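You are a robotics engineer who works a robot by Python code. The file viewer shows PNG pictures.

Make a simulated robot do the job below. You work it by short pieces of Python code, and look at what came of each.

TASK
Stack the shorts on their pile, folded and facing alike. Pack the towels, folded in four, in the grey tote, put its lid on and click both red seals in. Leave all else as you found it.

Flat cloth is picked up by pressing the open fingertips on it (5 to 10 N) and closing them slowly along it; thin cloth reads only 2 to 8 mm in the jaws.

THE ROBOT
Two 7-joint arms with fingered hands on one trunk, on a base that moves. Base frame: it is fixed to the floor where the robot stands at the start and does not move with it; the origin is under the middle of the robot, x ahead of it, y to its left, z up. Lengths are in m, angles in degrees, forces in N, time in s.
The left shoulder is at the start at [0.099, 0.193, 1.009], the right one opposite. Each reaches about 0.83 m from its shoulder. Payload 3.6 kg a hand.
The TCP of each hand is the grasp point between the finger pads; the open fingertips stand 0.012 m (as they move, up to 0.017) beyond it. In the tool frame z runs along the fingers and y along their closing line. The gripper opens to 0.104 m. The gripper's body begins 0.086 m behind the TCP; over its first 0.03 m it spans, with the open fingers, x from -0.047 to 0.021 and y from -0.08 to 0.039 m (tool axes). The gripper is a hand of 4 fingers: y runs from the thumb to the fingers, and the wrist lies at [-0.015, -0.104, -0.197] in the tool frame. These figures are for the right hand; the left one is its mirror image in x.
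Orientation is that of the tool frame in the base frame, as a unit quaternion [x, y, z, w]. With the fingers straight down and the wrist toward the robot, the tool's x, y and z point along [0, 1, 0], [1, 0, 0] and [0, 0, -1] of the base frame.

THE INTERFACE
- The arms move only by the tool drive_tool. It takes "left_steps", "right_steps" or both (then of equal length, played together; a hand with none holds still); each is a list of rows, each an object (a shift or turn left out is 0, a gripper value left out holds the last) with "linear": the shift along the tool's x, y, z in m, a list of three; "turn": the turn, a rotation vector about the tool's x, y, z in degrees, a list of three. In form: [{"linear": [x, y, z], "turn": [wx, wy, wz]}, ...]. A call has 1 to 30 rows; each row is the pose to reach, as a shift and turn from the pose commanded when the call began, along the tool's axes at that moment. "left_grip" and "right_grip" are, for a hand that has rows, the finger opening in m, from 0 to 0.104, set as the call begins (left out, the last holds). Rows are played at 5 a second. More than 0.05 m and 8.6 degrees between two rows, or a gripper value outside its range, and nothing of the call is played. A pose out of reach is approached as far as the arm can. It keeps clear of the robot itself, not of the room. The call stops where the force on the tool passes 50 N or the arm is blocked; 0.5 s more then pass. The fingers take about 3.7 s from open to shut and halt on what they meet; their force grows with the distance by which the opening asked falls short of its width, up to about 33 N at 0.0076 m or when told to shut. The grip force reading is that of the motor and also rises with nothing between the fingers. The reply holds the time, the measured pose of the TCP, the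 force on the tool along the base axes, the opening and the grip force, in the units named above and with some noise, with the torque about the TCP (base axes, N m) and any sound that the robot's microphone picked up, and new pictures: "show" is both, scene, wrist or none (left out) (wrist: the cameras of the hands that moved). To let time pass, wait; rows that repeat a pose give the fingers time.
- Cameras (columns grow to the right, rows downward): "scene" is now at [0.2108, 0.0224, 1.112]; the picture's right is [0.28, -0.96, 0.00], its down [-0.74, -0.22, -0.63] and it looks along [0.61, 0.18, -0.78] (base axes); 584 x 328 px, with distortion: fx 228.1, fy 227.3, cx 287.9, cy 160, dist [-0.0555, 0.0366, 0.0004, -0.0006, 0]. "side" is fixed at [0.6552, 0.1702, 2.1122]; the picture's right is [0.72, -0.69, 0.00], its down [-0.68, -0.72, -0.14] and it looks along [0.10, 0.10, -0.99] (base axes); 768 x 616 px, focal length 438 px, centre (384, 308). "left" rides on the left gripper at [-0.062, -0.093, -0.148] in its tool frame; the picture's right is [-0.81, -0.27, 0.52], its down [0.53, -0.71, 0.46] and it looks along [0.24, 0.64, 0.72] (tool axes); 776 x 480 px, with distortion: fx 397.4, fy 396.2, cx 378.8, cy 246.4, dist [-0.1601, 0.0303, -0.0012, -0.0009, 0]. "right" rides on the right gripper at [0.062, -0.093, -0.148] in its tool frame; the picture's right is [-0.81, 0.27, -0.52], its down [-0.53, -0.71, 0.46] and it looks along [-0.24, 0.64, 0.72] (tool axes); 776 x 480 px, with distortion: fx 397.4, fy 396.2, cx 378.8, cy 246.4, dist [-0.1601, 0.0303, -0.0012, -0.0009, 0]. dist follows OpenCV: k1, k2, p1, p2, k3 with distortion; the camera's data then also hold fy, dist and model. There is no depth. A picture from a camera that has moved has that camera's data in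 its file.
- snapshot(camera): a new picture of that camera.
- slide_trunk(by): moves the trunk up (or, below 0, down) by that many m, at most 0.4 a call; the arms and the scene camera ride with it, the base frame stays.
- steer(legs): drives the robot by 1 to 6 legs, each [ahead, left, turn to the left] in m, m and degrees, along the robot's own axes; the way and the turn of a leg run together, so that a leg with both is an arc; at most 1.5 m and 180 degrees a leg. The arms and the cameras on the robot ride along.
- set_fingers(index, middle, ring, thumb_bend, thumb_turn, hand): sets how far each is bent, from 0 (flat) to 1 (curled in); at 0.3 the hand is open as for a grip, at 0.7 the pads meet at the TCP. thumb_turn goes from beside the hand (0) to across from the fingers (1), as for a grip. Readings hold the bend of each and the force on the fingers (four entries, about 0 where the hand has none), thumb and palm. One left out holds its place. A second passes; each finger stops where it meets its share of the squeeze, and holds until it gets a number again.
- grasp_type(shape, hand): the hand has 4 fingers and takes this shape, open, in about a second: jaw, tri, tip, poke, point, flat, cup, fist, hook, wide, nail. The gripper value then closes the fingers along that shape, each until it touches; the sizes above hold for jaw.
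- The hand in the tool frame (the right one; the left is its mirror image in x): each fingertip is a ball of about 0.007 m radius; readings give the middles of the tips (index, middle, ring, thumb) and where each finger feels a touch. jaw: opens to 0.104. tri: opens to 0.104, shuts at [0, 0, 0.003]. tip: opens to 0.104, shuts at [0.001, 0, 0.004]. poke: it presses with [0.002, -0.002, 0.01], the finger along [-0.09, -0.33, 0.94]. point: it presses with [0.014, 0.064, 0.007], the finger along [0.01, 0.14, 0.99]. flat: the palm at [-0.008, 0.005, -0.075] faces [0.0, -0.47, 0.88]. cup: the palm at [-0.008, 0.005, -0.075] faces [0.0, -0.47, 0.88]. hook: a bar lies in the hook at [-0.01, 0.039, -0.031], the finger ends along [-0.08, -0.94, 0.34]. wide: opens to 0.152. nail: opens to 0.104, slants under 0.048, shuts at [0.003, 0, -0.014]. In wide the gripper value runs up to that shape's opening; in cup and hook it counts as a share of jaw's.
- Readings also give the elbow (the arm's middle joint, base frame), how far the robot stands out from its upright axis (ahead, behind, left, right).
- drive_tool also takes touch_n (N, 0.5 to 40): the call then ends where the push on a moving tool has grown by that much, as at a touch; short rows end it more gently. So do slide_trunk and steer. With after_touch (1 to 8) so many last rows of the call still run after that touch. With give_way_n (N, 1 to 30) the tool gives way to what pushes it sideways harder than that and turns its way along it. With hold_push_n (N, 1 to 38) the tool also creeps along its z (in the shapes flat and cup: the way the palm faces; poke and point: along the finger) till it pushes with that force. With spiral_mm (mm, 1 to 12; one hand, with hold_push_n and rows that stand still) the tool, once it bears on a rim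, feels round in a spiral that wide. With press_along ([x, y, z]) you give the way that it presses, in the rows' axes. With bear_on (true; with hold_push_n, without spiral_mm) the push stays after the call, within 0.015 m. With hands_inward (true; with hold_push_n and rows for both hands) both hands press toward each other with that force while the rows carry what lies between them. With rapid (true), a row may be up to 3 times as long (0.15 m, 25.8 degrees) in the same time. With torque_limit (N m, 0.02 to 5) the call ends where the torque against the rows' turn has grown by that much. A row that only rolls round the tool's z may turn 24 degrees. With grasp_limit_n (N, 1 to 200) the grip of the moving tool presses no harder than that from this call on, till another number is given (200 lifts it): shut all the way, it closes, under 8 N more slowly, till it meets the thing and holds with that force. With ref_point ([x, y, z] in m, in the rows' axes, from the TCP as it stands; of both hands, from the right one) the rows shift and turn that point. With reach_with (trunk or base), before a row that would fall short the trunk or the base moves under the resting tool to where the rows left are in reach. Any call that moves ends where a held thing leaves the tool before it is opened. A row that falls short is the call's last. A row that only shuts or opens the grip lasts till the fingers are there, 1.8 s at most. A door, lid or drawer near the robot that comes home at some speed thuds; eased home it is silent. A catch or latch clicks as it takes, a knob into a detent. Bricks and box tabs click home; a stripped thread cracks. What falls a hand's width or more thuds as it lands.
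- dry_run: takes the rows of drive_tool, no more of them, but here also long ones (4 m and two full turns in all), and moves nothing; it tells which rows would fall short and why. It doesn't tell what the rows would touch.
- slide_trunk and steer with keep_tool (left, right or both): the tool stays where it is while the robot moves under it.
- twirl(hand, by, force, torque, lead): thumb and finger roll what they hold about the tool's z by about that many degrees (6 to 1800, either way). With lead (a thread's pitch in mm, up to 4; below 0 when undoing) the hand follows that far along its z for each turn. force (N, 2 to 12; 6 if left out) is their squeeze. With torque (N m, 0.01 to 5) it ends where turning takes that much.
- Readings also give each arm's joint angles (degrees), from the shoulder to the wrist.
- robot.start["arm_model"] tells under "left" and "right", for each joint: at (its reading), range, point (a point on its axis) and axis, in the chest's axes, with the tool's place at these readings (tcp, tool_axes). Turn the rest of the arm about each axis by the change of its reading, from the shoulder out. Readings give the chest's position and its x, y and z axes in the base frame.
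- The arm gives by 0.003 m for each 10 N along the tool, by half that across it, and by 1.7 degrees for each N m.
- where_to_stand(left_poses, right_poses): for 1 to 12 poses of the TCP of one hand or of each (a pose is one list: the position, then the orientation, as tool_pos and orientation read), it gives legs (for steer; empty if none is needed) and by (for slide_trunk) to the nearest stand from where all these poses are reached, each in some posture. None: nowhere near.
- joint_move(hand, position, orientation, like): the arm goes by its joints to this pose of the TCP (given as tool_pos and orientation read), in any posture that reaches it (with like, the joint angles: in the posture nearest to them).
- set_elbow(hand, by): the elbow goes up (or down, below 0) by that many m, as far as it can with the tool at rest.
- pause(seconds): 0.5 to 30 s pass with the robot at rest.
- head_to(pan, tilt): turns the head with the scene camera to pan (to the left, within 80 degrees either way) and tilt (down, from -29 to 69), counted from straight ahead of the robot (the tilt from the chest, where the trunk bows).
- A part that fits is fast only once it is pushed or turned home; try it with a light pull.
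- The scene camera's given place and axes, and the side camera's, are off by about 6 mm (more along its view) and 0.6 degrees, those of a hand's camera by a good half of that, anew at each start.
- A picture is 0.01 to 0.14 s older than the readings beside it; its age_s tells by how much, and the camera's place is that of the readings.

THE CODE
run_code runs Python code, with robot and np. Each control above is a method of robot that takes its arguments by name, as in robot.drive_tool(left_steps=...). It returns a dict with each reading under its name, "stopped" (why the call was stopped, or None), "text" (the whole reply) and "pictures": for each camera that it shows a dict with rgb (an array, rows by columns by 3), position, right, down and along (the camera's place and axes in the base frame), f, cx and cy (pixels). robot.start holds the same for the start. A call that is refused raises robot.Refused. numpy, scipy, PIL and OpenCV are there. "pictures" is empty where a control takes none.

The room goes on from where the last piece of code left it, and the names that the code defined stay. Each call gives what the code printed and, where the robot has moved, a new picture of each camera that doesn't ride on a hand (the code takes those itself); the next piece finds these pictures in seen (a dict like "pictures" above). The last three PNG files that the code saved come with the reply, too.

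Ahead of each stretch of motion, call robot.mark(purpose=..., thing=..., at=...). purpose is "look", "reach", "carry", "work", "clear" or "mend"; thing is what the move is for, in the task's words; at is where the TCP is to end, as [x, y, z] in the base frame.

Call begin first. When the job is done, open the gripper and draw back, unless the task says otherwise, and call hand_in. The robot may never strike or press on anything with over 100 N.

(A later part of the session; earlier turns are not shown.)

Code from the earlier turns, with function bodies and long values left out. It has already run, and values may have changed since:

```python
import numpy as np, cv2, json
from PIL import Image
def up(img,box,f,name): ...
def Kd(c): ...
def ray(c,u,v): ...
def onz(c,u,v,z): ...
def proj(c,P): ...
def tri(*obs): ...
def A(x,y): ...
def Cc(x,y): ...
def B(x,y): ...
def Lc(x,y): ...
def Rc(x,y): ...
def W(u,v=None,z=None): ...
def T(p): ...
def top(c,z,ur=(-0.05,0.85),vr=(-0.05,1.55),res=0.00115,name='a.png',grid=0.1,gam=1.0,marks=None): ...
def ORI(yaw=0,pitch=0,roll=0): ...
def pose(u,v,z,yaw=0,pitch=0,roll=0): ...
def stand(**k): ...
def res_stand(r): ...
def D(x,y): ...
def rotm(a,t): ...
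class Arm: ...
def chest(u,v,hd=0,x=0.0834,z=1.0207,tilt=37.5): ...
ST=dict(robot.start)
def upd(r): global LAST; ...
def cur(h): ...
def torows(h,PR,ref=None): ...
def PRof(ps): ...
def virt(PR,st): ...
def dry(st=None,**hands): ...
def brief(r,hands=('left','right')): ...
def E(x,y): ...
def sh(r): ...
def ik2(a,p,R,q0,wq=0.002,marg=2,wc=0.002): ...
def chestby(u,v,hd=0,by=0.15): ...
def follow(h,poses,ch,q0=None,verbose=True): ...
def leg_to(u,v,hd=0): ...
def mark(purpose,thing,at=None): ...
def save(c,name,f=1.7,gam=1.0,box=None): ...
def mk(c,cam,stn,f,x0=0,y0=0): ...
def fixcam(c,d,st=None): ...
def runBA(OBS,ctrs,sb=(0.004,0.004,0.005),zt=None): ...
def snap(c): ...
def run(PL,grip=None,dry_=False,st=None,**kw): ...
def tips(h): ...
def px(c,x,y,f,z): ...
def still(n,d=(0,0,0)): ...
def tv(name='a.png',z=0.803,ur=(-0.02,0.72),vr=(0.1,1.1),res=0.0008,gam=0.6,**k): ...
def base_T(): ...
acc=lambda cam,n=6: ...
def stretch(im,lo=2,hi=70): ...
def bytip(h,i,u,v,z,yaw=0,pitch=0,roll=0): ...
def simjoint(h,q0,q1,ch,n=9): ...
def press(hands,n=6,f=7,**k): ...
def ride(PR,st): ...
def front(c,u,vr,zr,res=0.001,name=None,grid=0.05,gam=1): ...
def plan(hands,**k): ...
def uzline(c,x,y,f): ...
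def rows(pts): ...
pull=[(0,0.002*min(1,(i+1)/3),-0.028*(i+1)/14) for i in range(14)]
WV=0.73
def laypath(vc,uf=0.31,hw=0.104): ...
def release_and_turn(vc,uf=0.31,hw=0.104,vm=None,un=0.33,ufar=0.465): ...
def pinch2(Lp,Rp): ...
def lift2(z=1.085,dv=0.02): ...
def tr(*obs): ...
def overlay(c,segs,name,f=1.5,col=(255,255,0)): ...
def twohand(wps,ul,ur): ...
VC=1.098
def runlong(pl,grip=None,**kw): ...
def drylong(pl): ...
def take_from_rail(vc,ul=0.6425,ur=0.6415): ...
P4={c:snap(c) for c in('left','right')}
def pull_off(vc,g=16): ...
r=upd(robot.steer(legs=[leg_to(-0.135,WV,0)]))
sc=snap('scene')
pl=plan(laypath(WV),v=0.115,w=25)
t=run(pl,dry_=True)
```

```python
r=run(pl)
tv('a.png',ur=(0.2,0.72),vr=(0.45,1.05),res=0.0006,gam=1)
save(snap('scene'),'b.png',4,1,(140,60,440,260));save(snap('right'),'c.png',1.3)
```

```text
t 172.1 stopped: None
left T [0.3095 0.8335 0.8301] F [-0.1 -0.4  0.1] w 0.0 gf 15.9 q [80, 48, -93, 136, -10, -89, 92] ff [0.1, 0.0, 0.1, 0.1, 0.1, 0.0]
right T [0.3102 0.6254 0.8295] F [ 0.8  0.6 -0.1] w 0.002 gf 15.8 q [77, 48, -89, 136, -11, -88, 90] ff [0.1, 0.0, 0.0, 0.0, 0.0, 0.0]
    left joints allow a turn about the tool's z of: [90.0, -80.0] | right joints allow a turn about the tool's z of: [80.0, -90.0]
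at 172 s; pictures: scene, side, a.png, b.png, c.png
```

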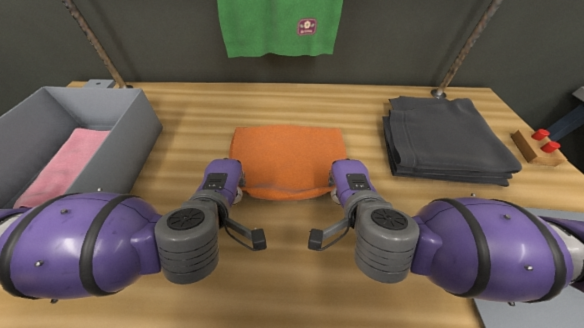

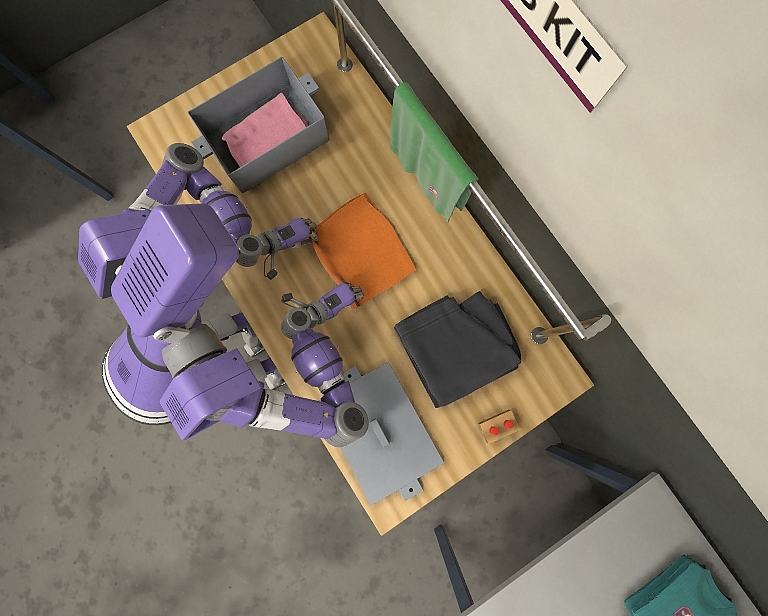

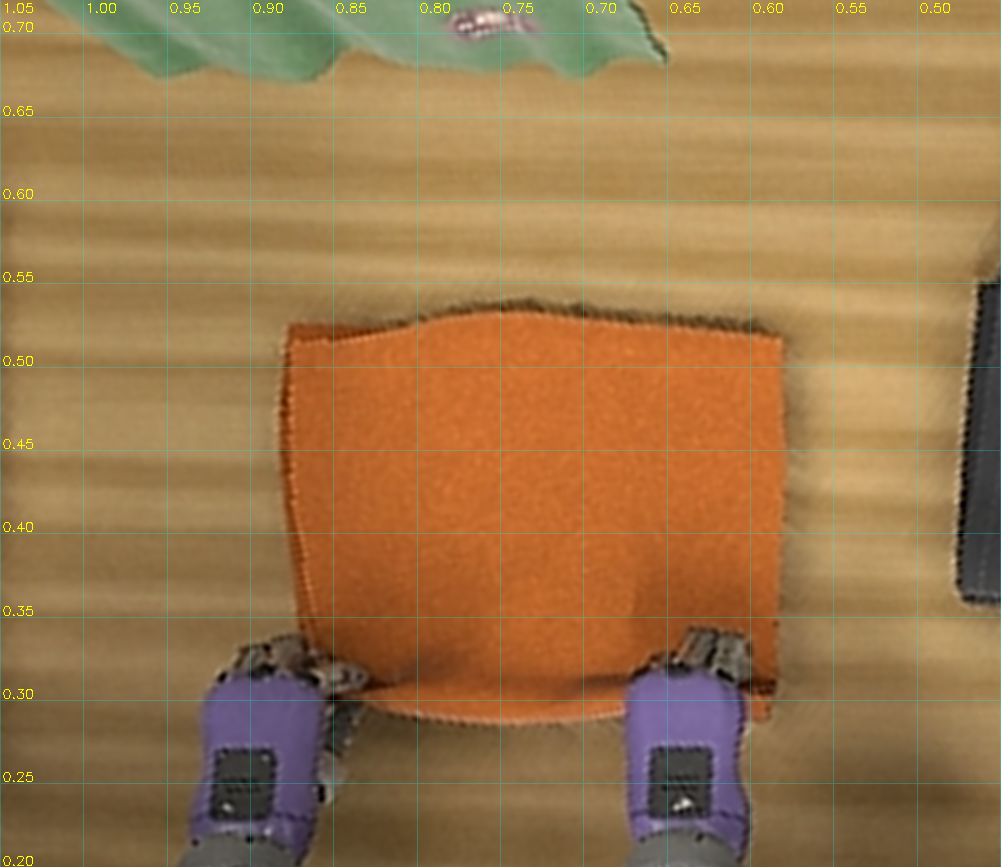

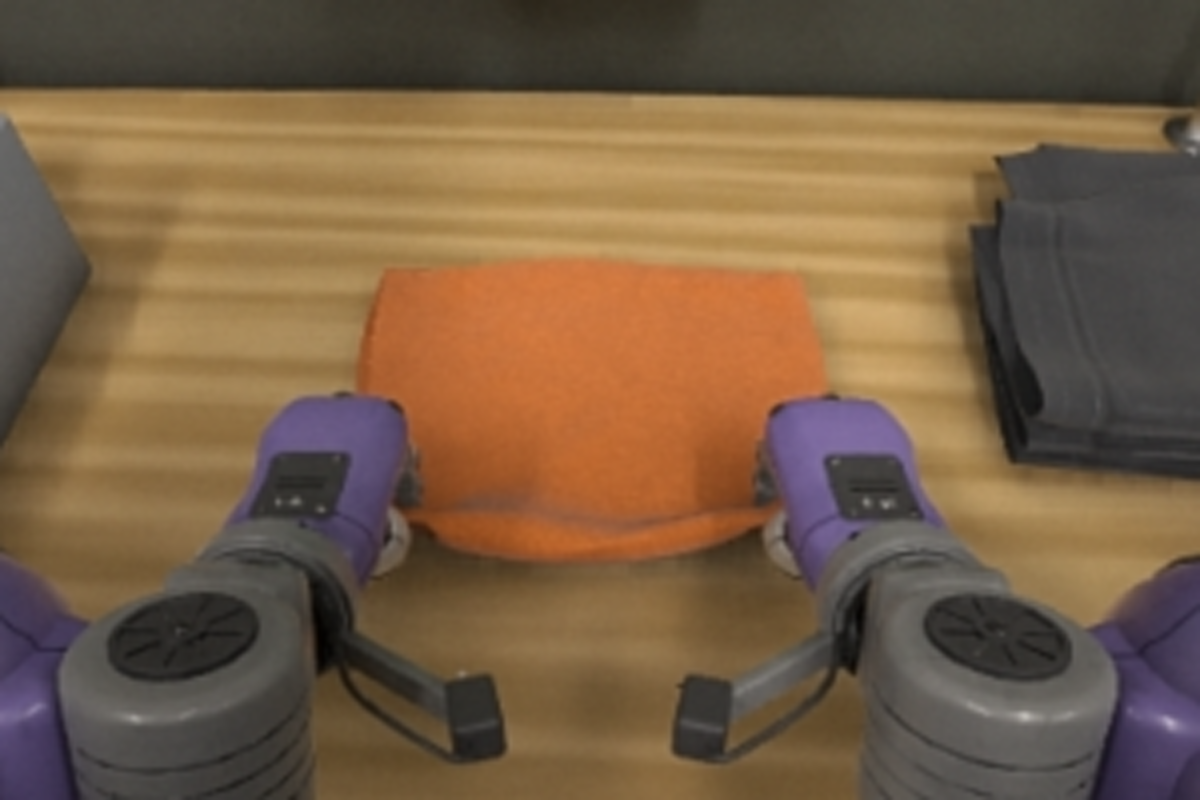

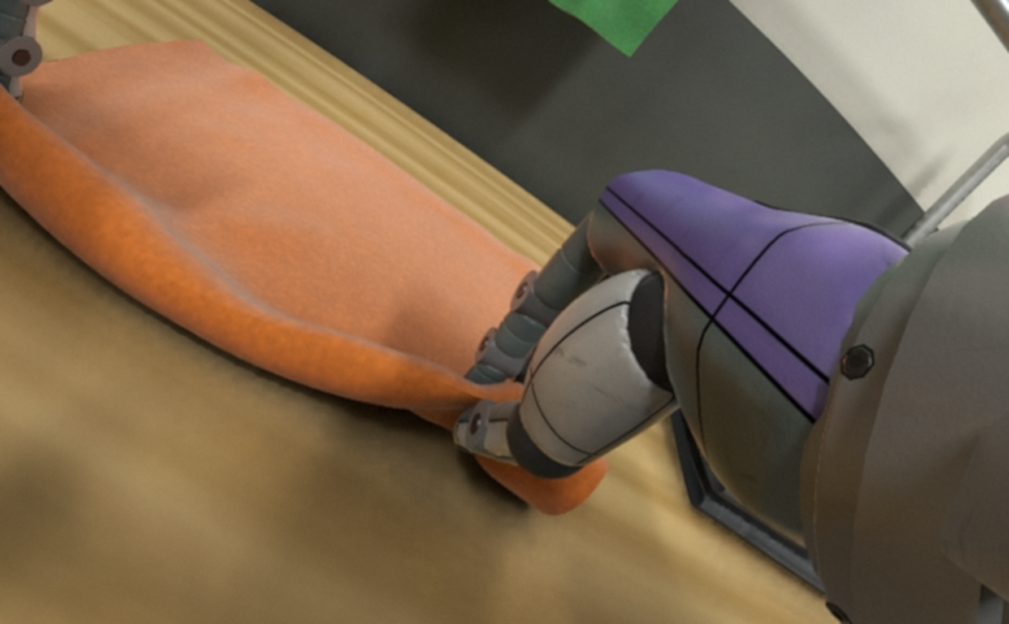

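```python
pl=release_and_turn(WV,vm=0.727,un=0.325,ufar=0.467);t=run(pl,dry_=True);print(len(pl['left']),t)
def look_towel():
    sd=snap('side');sc=snap('scene')
    Image.fromarray(np.hstack([top(c,0.808,(0.22,0.58),(0.53,0.93),0.0006,None,0.05) for c in(sd,sc)])).save('a.png');save(snap('right'),'b.png',1.3)
if t.startswith('every'):
    mark('reach','towels',(0.467,0.73,0.815))
    r=run(pl,grip=dict(left=0.055,right=0.055),grasp_limit_n=200)
    look_towel()
```

```text
22 every row is in reach
t 177.0 stopped: None
left T [0.4671 0.7287 0.8647] F [-0.4  0.2  0. ] w 0.0542 gf 0.0 q [105, 21, -81, 63, 103, -60, -55] ff [0.0, 0.1, 0.1, 0.1, 0.0, 0.1]
right T [0.3245 0.7261 0.8653] F [1.  0.6 0.3] w 0.0536 gf 0.0 q [105, 38, -88, 104, 94, -52, -28] ff [0.1, 0.0, 0.0, 0.1, 0.1, 0.0]
    left joints allow a turn about the tool's z of: [30.0, -70.0] | right joints allow a turn about the tool's z of: [160.0, -100.0]
at 177 s; pictures: scene, side, a.png, b.png
```

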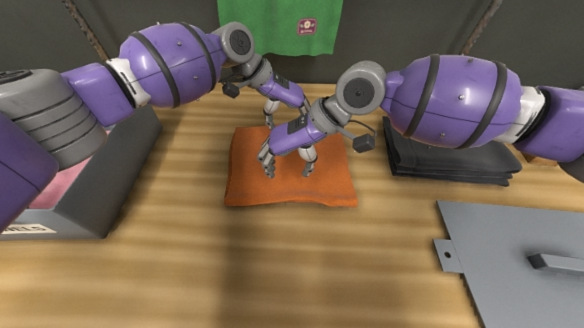

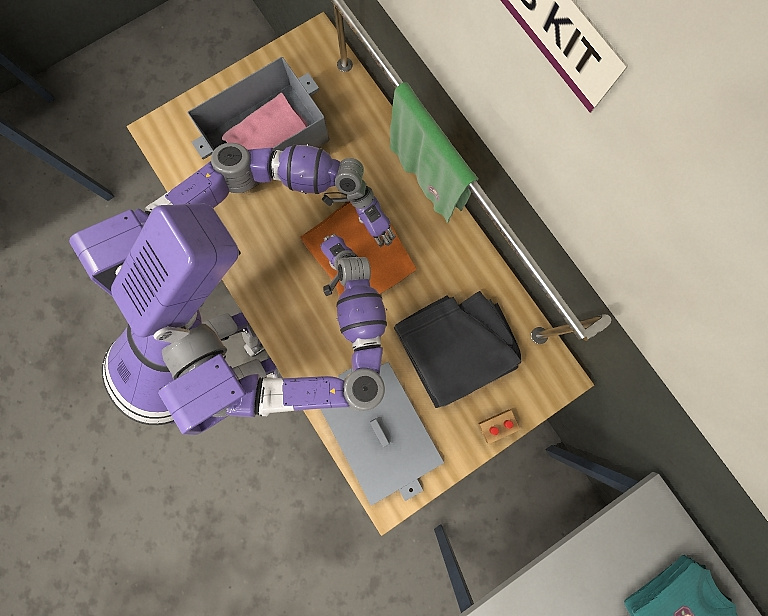

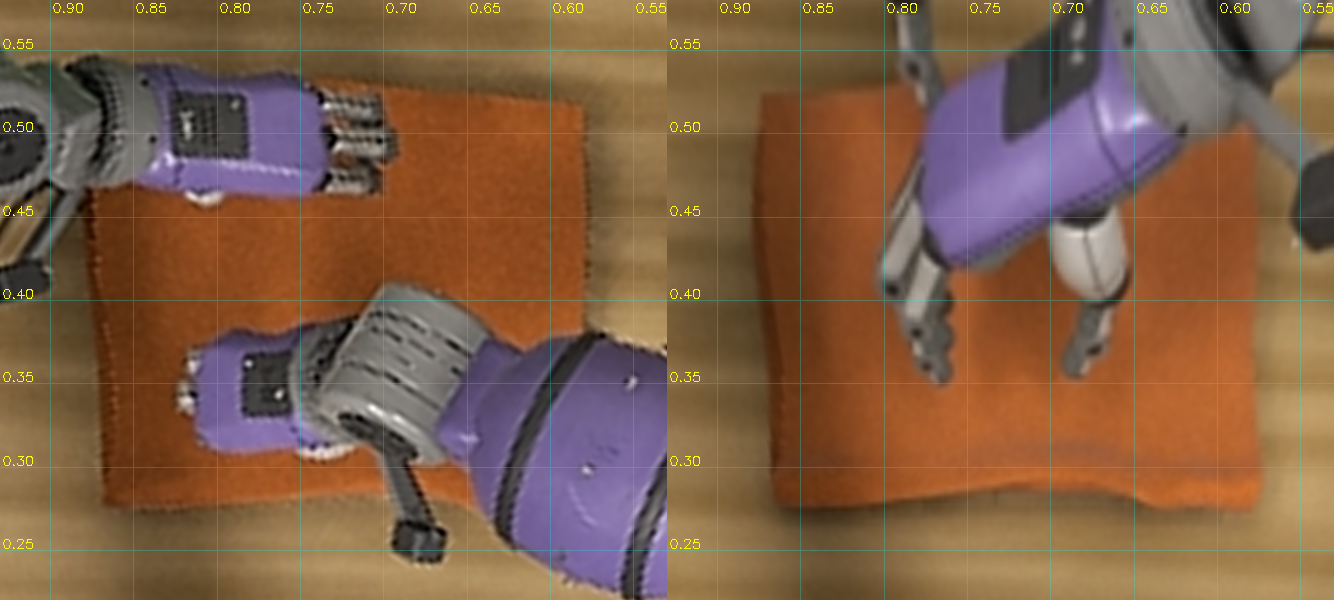

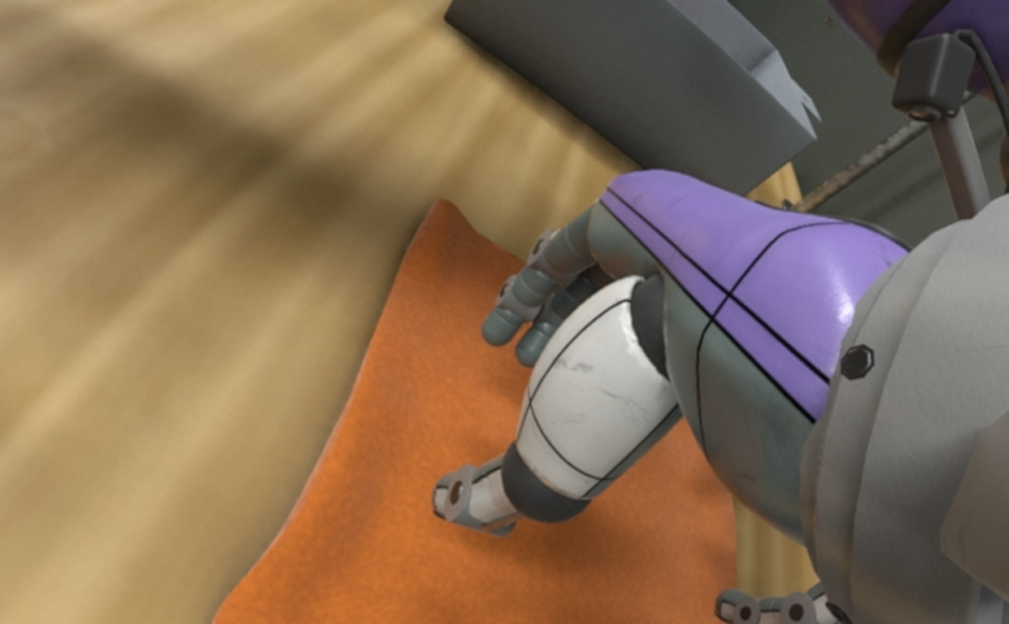

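```python
def lift2(z=1.085,dv=0.02,uc=0.357):
    pl_,pr_=T(cur('left')[0]),T(cur('right')[0]);d=np.linalg.norm((pl_-pr_)[:2]);vm=(pl_[1]+pr_[1])/2+dv
    Lp=[(pl_[0],pl_[1],0.88,-88),(uc+d/2,vm,z,-90)];Rp=[(pr_[0],pr_[1],0.88,92),(uc-d/2,vm,z,90)]
    pl=plan(dict(left=Lp,right=Rp),v=0.13);t=run(pl,dry_=True);print(len(pl['left']),t)
    if t.startswith('every'):
        mark('carry','towels',Lp[-1]);run(pl)
    return uc+d/2,uc-d/2
pinch2((0.468,0.728,0.821,-88,0,0),(0.318,0.722,0.821,92,0,0))
save(snap('left'),'a.png',1.3);save(snap('right'),'b.png',1.3)
```

```text
t 178.2 stopped: None
left T [0.4682 0.7282 0.8203] F [-0.5  0.1  0.1] w 0.0542 gf 0.0 q [102, 16, -82, 52, 107, -62, -62] ff [0.1, 0.0, 0.1, 0.0, 0.0, 0.0]
right T [0.3182 0.7214 0.821 ] F [1.1 0.3 0.7] w 0.0536 gf 0.1 q [100, 37, -89, 101, 94, -51, -36] ff [0.0, 0.0, 0.1, 0.0, 0.0, 0.1]
    left joints allow a turn about the tool's z of: [20.0, -70.0] | right joints allow a turn about the tool's z of: [180.0, -110.0]
t 179.9 stopped: None
left T [0.468  0.7279 0.8168] F [-1.7  1.7  6. ] w 0.0547 gf 0.0 q [102, 15, -81, 51, 107, -62, -63] ff [0.0, 0.1, 0.0, 0.0, 0.0, 0.0]
right T [0.3183 0.7215 0.8173] F [ 1.4 -0.2  7. ] w 0.0558 gf 0.0 q [100, 37, -89, 100, 94, -50, -37] ff [0.0, 0.0, 0.0, 0.0, 0.1, 0.0]
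    left joints allow a turn about the tool's z of: [20.0, -70.0] | right joints allow a turn about the tool's z of: [180.0, -110.0]
[[0.4633 0.6943 0.8123]
 [0.4798 0.6948 0.8134]
 [0.4958 0.6937 0.8143]
 [0.467  0.7627 0.8146]] [[0.3118 0.7556 0.8135]
 [0.3283 0.7555 0.8141]
 [0.3438 0.757  0.8176]
 [0.3194 0.6856 0.8144]]
t 184.7 stopped: None
left T [0.4683 0.7274 0.817 ] F [-1.5  0.   6.7] w 0.0 gf 32.9 q [102, 15, -81, 51, 107, -62, -63] ff [0.0, 0.1, 0.0, 0.1, 0.0, 0.0]
right T [0.319  0.7218 0.8175] F [2.6 0.1 7.3] w 0.0 gf 33.3 q [100, 37, -89, 100, 94, -51, -37] ff [0.0, 0.0, 0.1, 0.0, 0.0, 0.0]
    left joints allow a turn about the tool's z of: [20.0, -70.0] | right joints allow a turn about the tool's z of: [180.0, -110.0]
at 185 s; pictures: scene, side, a.png, b.png
```

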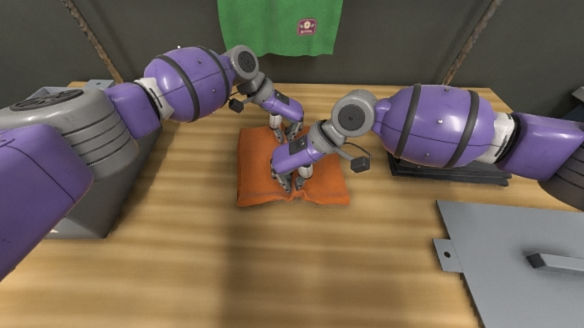

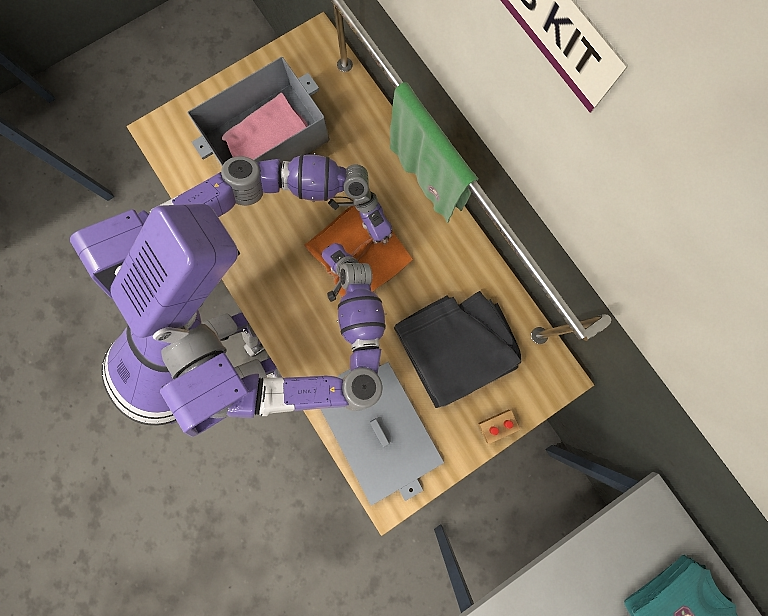

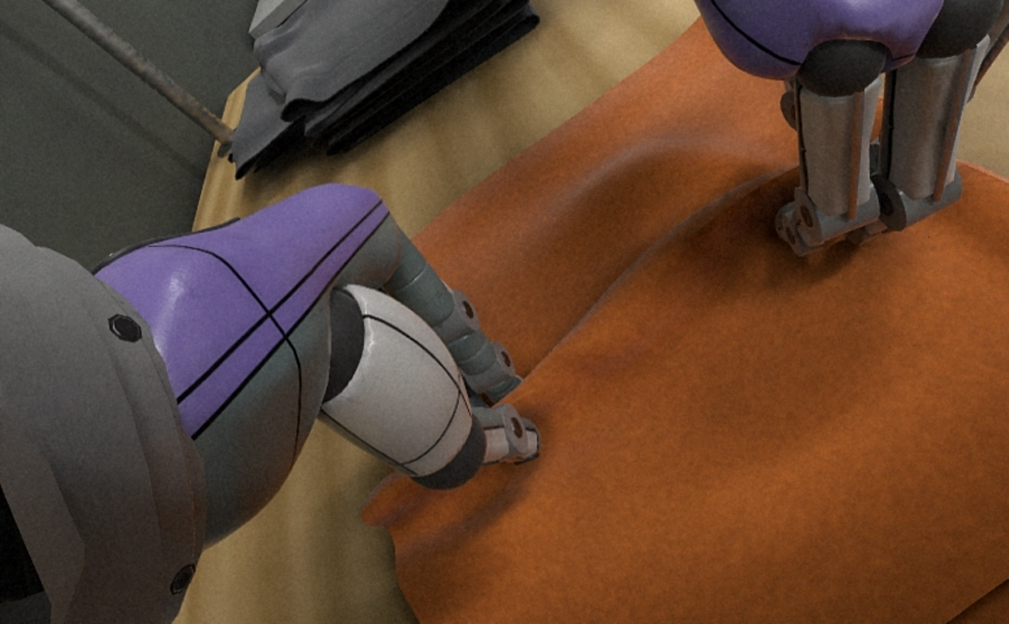

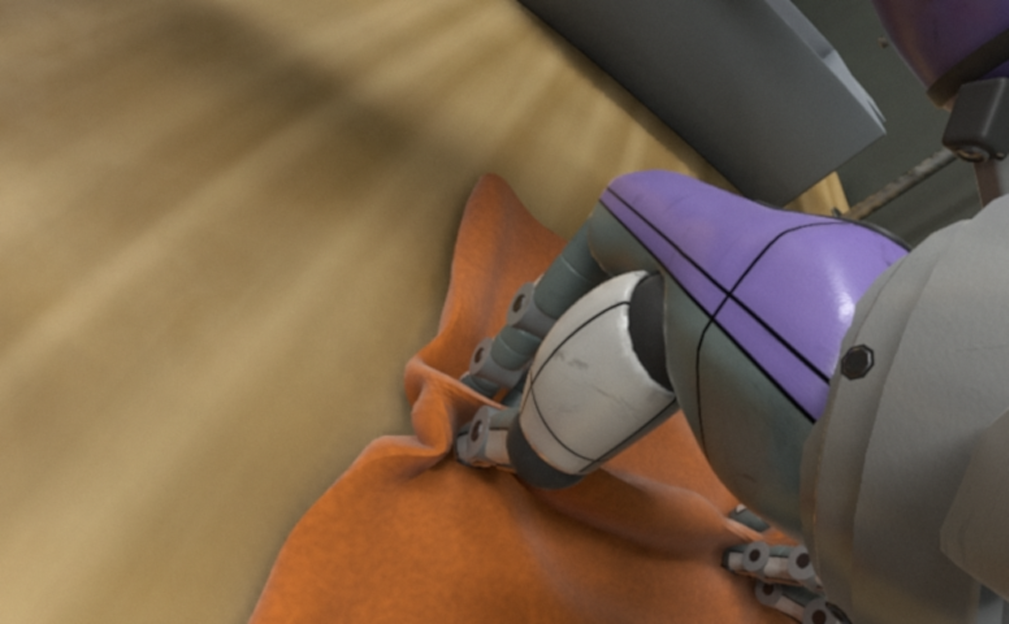

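```python
UL,UR=lift2()
save(snap('left'),'a.png',1.3);save(snap('right'),'b.png',1.3);save(snap('scene'),'c.png',4,1,(140,0,440,220))
```

```text
13 every row is in reach
t 187.8 stopped: None
left T [0.4317 0.7443 1.0804] F [-0.7 -0.  -0.8] w 0.0 gf 32.7 q [125, 24, -75, 68, 114, -81, -42] ff [0.0, 0.1, 0.0, 0.1, 0.0, 0.0]
right T [0.2827 0.7451 1.0819] F [ 1.2  0.4 -0.2] w 0.0 gf 32.7 q [126, 35, -75, 109, 111, -71, -14] ff [0.0, 0.1, 0.0, 0.1, 0.0, 0.0]
    left joints allow a turn about the tool's z of: [40.0, -70.0] | right joints allow a turn about the tool's z of: [170.0, -110.0]
at 188 s; pictures: scene, side, a.png, b.png, c.png
```

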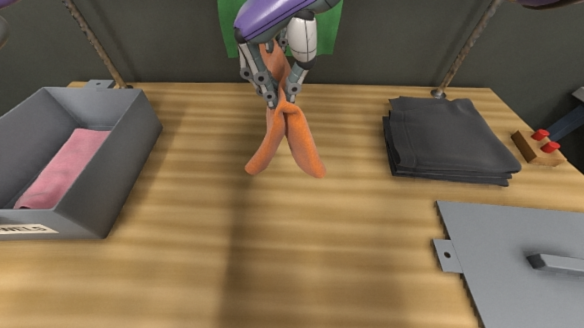

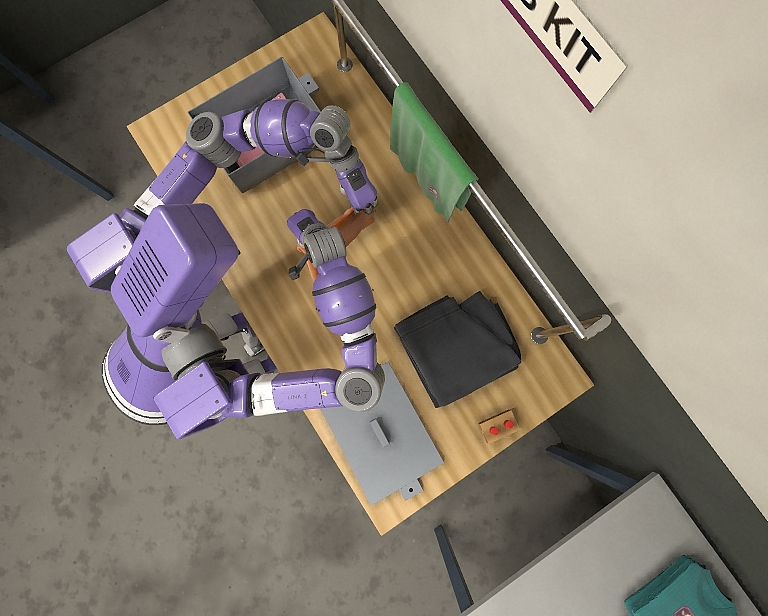

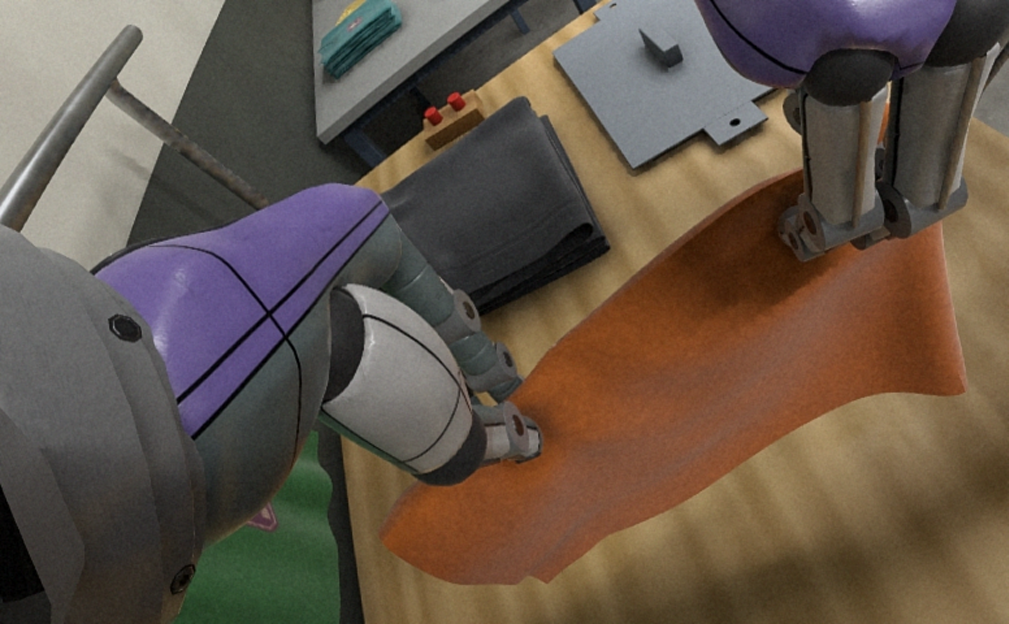

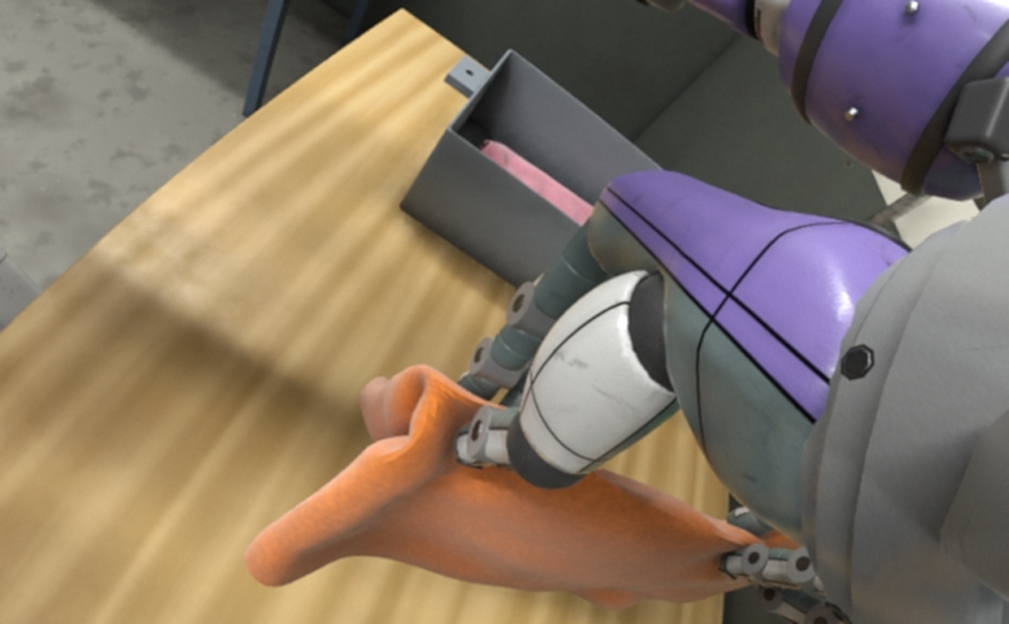

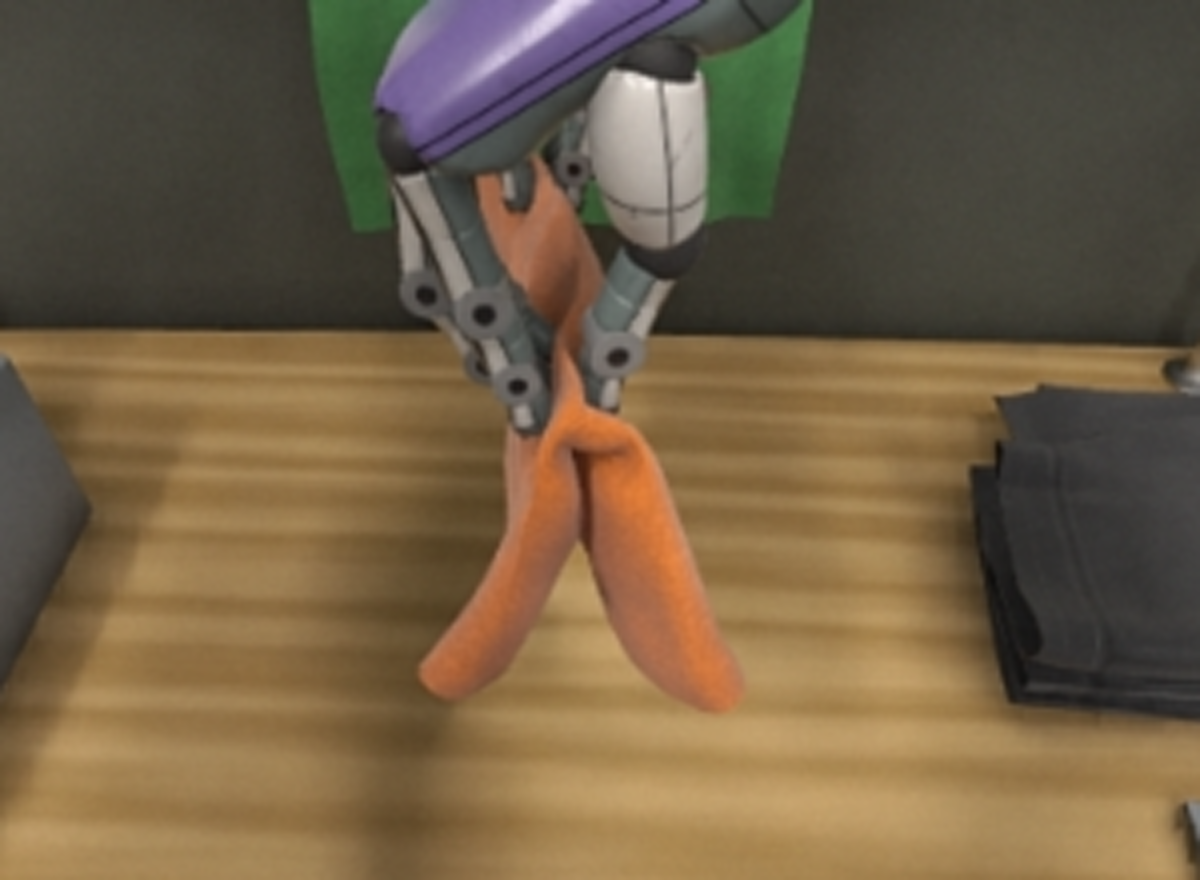

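```python
w=[(1.022,1.02,4,-4),(1.05,0.982,10,-12),(1.11,0.970,15,-20),(1.165,0.945,12,-20),(1.21,0.908,3,-14),(1.248,0.868,-10,-5)]
for sv in (1.01,1.04):
    st=(-0.12,sv,0);print(sv,sh(dry(st,**twohand(w,UL,UR))))
    follow('left',twohand(w,UL,UR)['left'],chestby(*st));follow('right',twohand(w,UL,UR)['right'],chestby(*st))
```

```text
1.01 every row is in reach
l [0.432, 1.022, 1.02, -90.0, 4.0] err 0.000 0.0 [116, 29, -74, 79, 112, -72, -42] elbow [0.24 1.33 1.14] sw 0.501
l [0.432, 1.05, 0.982, -90.0, 10.0] err 0.000 0.0 [108, 35, -71, 81, 114, -69, -50] elbow [0.22 1.36 1.11] sw 0.494
l [0.432, 1.11, 0.97, -90.0, 15.0] err 0.000 0.0 [102, 43, -65, 80, 119, -72, -60] elbow [0.19 1.39 1.09] sw 0.497
l [0.432, 1.165, 0.945, -90.0, 12.0] err 0.000 0.0 [99, 46, -64, 77, 118, -76, -66] elbow [0.18 1.41 1.09] sw 0.506
l [0.432, 1.21, 0.908, -90.0, 3.0] err 0.000 0.0 [100, 48, -67, 75, 112, -78, -69] elbow [0.17 1.42 1.09] sw 0.511
l [0.432, 1.248, 0.868, -90.0, -10.0] err 0.000 0.0 [101, 48, -74, 75, 102, -78, -67] elbow [0.17 1.42 1.09] sw 0.511
r [0.282, 1.022, 1.02, 90.0, -4.0] err 0.000 0.0 [122, 36, -79, 116, 103, -68, -10] elbow [0.22 0.66 1.17] sw 0.369
r [0.282, 1.05, 0.982, 90.0, -12.0] err 0.000 0.0 [122, 26, -85, 111, 97, -70, -5] elbow [0.25 0.71 1.17] sw 0.387
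r [0.282, 1.11, 0.97, 90.0, -20.0] err 0.000 0.0 [124, 10, -88, 99, 95, -75, -1] elbow [0.26 0.79 1.18] sw 0.434
r [0.282, 1.165, 0.945, 90.0, -20.0] err 0.000 0.0 [122, 0, -90, 89, 93, -73, -1] elbow [0.27 0.85 1.17] sw 0.468
r [0.282, 1.21, 0.908, 90.0, -14.0] err 0.000 0.0 [116, -4, -91, 84, 87, -65, -1] elbow [0.26 0.87 1.13] sw 0.484
r [0.282, 1.248, 0.868, 90.0, -5.0] err 0.000 0.0 [108, -5, -92, 82, 81, -55, -3] elbow [0.26 0.88 1.09] sw 0.493
1.04 every row is in reach
l [0.432, 1.022, 1.02, -90.0, 4.0] err 0.000 0.0 [117, 25, -75, 77, 110, -71, -40] elbow [0.25 1.34 1.15] sw 0.505
l [0.432, 1.05, 0.982, -90.0, 10.0] err 0.000 0.0 [108, 32, -71, 81, 112, -67, -47] elbow [0.23 1.37 1.11] sw 0.495
l [0.432, 1.11, 0.97, -90.0, 15.0] err 0.000 0.0 [102, 40, -66, 81, 117, -69, -57] elbow [0.2  1.41 1.09] sw 0.495
l [0.432, 1.165, 0.945, -90.0, 12.0] err 0.000 0.0 [100, 44, -65, 79, 117, -73, -63] elbow [0.19 1.43 1.08] sw 0.500
l [0.432, 1.21, 0.908, -90.0, 3.0] err 0.000 0.0 [100, 46, -68, 78, 111, -76, -65] elbow [0.18 1.44 1.08] sw 0.505
l [0.432, 1.248, 0.868, -90.0, -10.0] err 0.000 0.0 [101, 46, -74, 77, 101, -77, -63] elbow [0.18 1.44 1.09] sw 0.506
r [0.282, 1.022, 1.02, 90.0, -4.0] err 0.000 0.0 [121, 41, -78, 118, 105, -69, -14] elbow [0.21 0.66 1.17] sw 0.361
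r [0.282, 1.05, 0.982, 90.0, -12.0] err 0.000 0.0 [121, 32, -84, 114, 98, -71, -7] elbow [0.23 0.71 1.17] sw 0.374
r [0.282, 1.11, 0.97, 90.0, -20.0] err 0.000 0.0 [124, 15, -88, 104, 96, -75, -2] elbow [0.26 0.79 1.18] sw 0.417
r [0.282, 1.165, 0.945, 90.0, -20.0] err 0.000 0.0 [122, 6, -90, 95, 92, -73, 0] elbow [0.27 0.85 1.17] sw 0.448
r [0.282, 1.21, 0.908, 90.0, -14.0] err 0.000 0.0 [116, 1, -91, 91, 87, -66, -1] elbow [0.27 0.87 1.13] sw 0.463
r [0.282, 1.248, 0.868, 90.0, -5.0] err 0.000 0.0 [108, 0, -92, 88, 80, -56, -2] elbow [0.26 0.87 1.09] sw 0.472
at 190 s; pictures: scene, side
```

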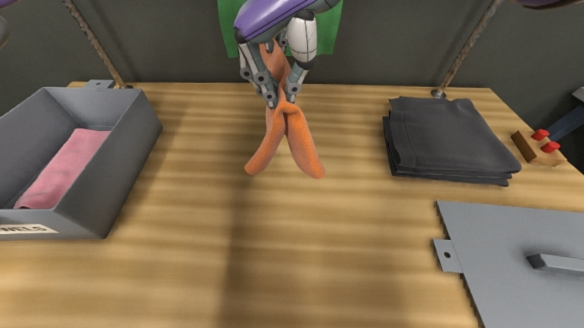

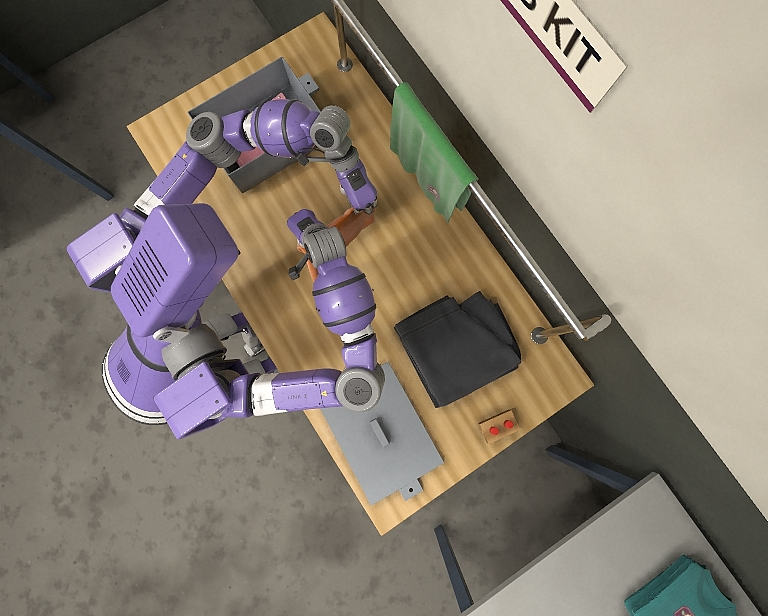

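```python
mark('carry','towels',(UL,1.25,0.865))
r=upd(robot.steer(legs=[leg_to(-0.13,1.01,0)]));brief(r);print(base_T())
v0=T(cur('left')[0])[1]
w=[(min(v0+0.004,1.03),1.02,4,-4),(1.052,0.982,10,-12),(1.11,0.970,15,-20),(1.168,0.943,12,-20)]
pl=plan(twohand(w,UL,UR),v=0.09,w=25);t=run(pl,dry_=True);print(len(pl['left']),t)
if t.startswith('every') and v0<1.04:
    r=run(pl)
    save(snap('left'),'a.png',1.3,0.8);save(snap('right'),'b.png',1.3,0.8);save(snap('scene'),'c.png',4.5,0.8,(80,40,340,260))
```

```text
t 192.8 stopped: None
left T [0.4371 1.0222 1.0806] F [-0.7  0.3 -0.5] w 0.0 gf 32.8 q [125, 24, -75, 68, 114, -81, -42] ff [0.0, 0.1, 0.0, 0.0, 0.1, 0.0]
right T [0.2887 1.0224 1.0814] F [ 1.   0.4 -0.3] w 0.0 gf 32.6 q [126, 35, -75, 109, 111, -71, -14] ff [0.0, 0.0, 0.0, 0.0, 0.0, 0.0]
[-0.13003931  1.00611126  0.13640195]
16 every row is in reach
t 196.5 stopped: None
left T [0.4316 1.1683 0.9423] F [-0.9  0.1 -0.7] w 0.0 gf 32.4 q [102, 46, -67, 73, 121, -76, -69] ff [0.1, 0.1, 0.0, 0.1, 0.1, 0.0]
right T [0.2824 1.1685 0.9431] F [1.  1.  0.2] w 0.0 gf 32.7 q [123, -1, -91, 86, 94, -72, -3] ff [0.0, 0.0, 0.1, 0.1, 0.1, 0.1]
    left joints allow a turn about the tool's z of: [100.0, -60.0] | right joints allow a turn about the tool's z of: [90.0, -60.0]
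at 197 s; pictures: scene, side, a.png, b.png, c.png
```

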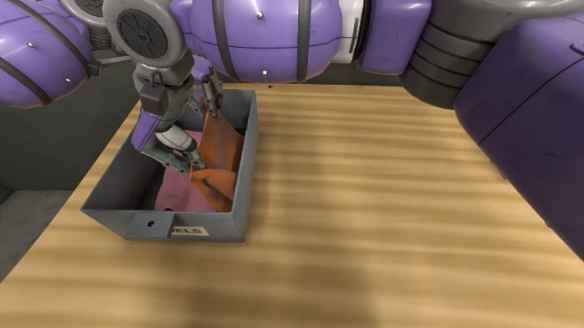

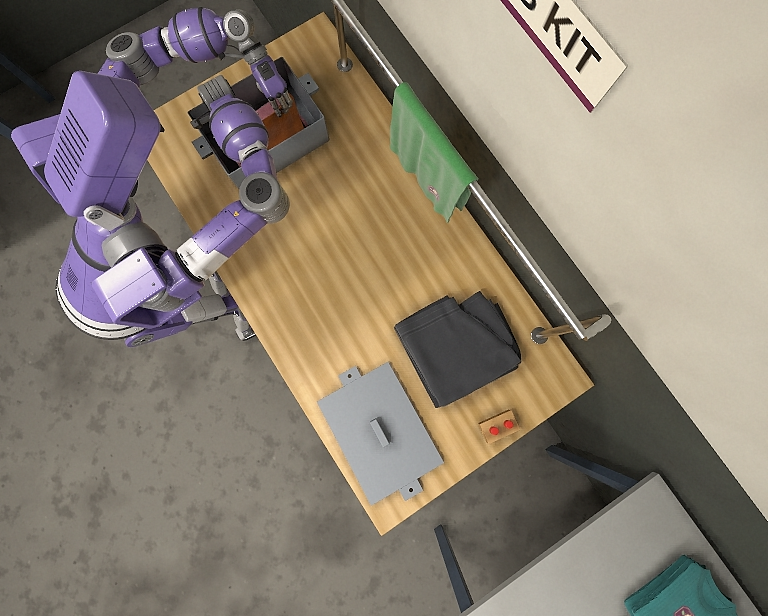

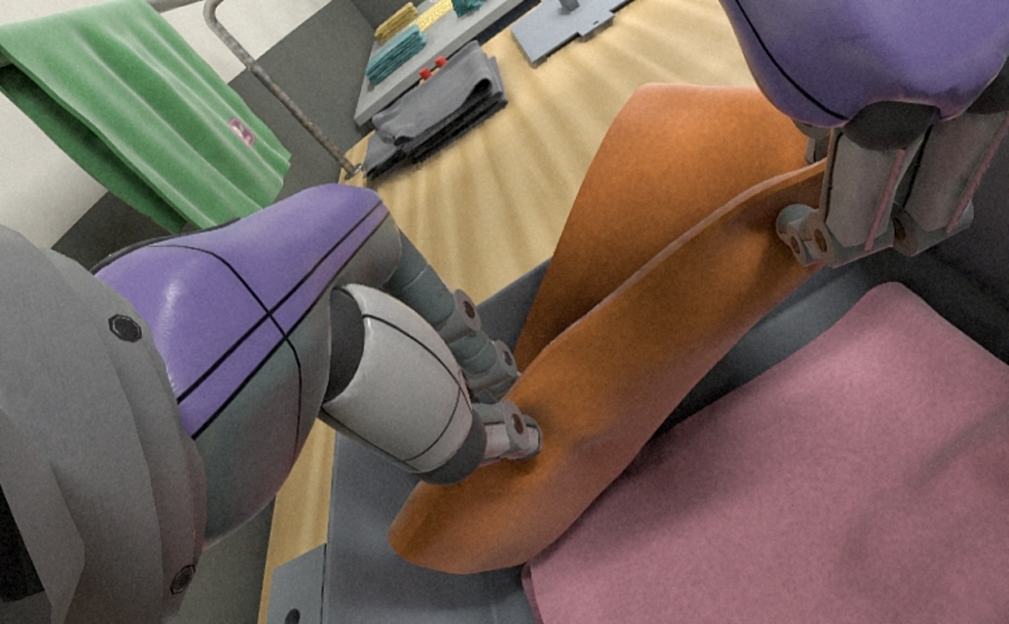

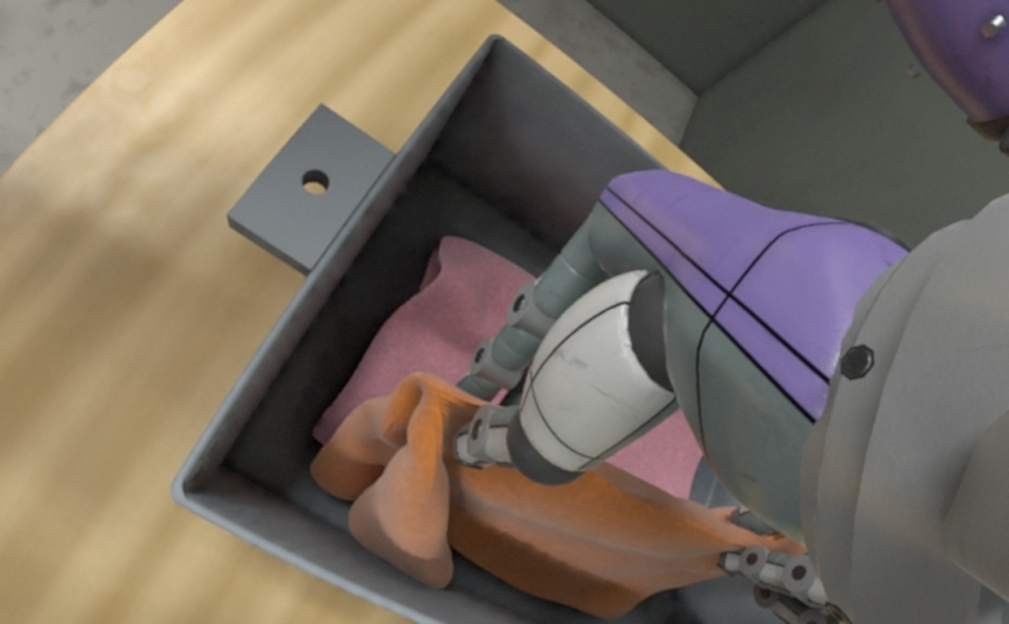

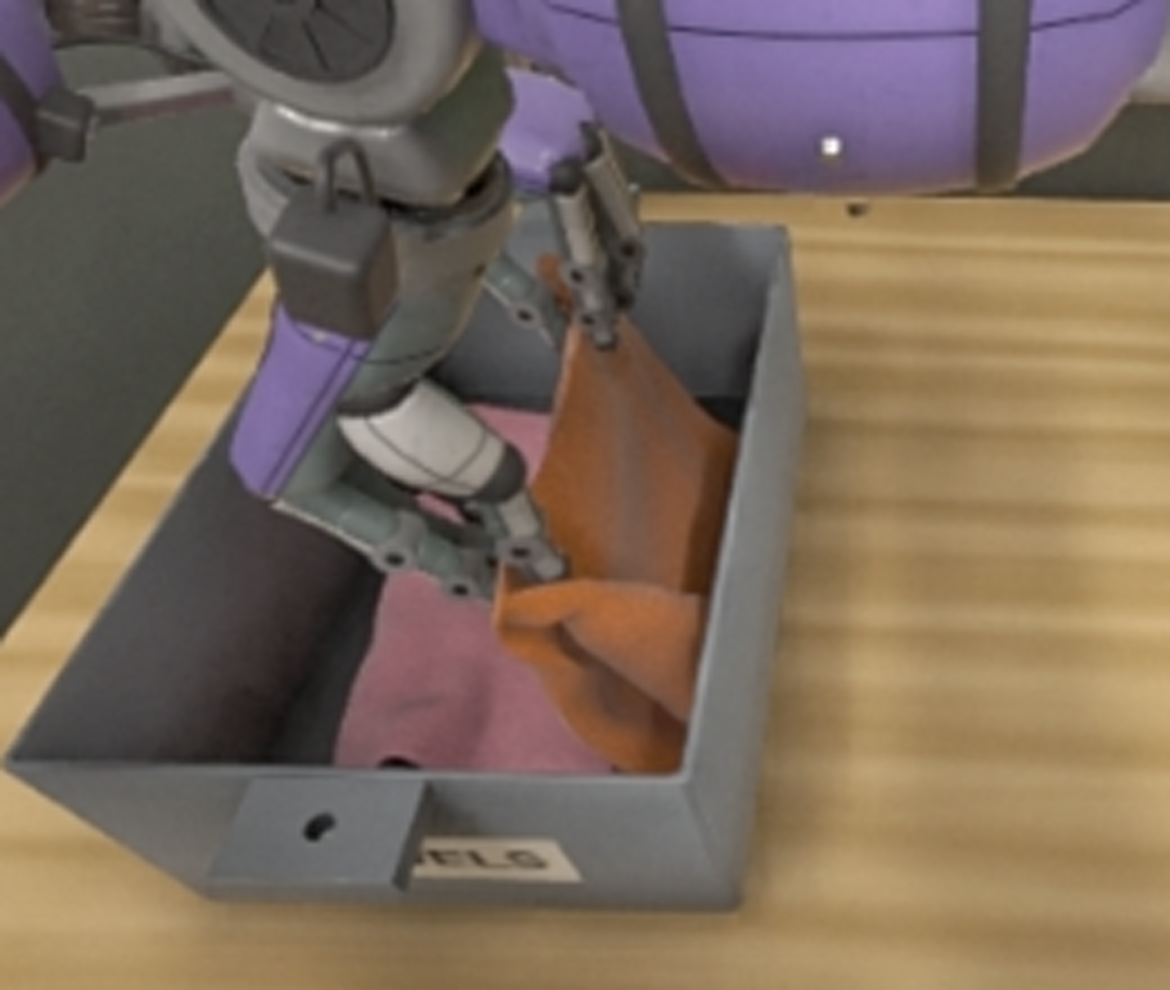

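```python
w=[(1.205,0.922,5,-15),(1.236,0.89,-5,-9),(1.25,0.862,-11,-3)]
pl=plan(twohand(w,UL,UR),v=0.065,w=20);t=run(pl,dry_=True);print(len(pl['left']),t)
if t.startswith('every'):
    r=run(pl)
    save(snap('left'),'a.png',1.3,0.8);save(snap('right'),'b.png',1.3,0.8);save(snap('scene'),'c.png',4.5,0.8,(80,40,340,260))
```

```text
11 every row is in reach
t 199.8 stopped: None
left T [0.4316 1.25   0.8622] F [-0.7 -0.4  0. ] w 0.0 gf 32.9 q [103, 46, -77, 71, 104, -78, -70] ff [0.0, 0.0, 0.0, 0.0, 0.0, 0.0]
right T [0.2834 1.2492 0.8616] F [0.8 0.2 0.5] w 0.0 gf 33.0 q [107, -5, -92, 79, 81, -54, -6] ff [0.1, 0.0, 0.0, 0.1, 0.0, 0.1]
    left joints allow a turn about the tool's z of: [70.0, -50.0] | right joints allow a turn about the tool's z of: [90.0, -50.0]
at 201 s; pictures: scene, side, a.png, b.png, c.png
```

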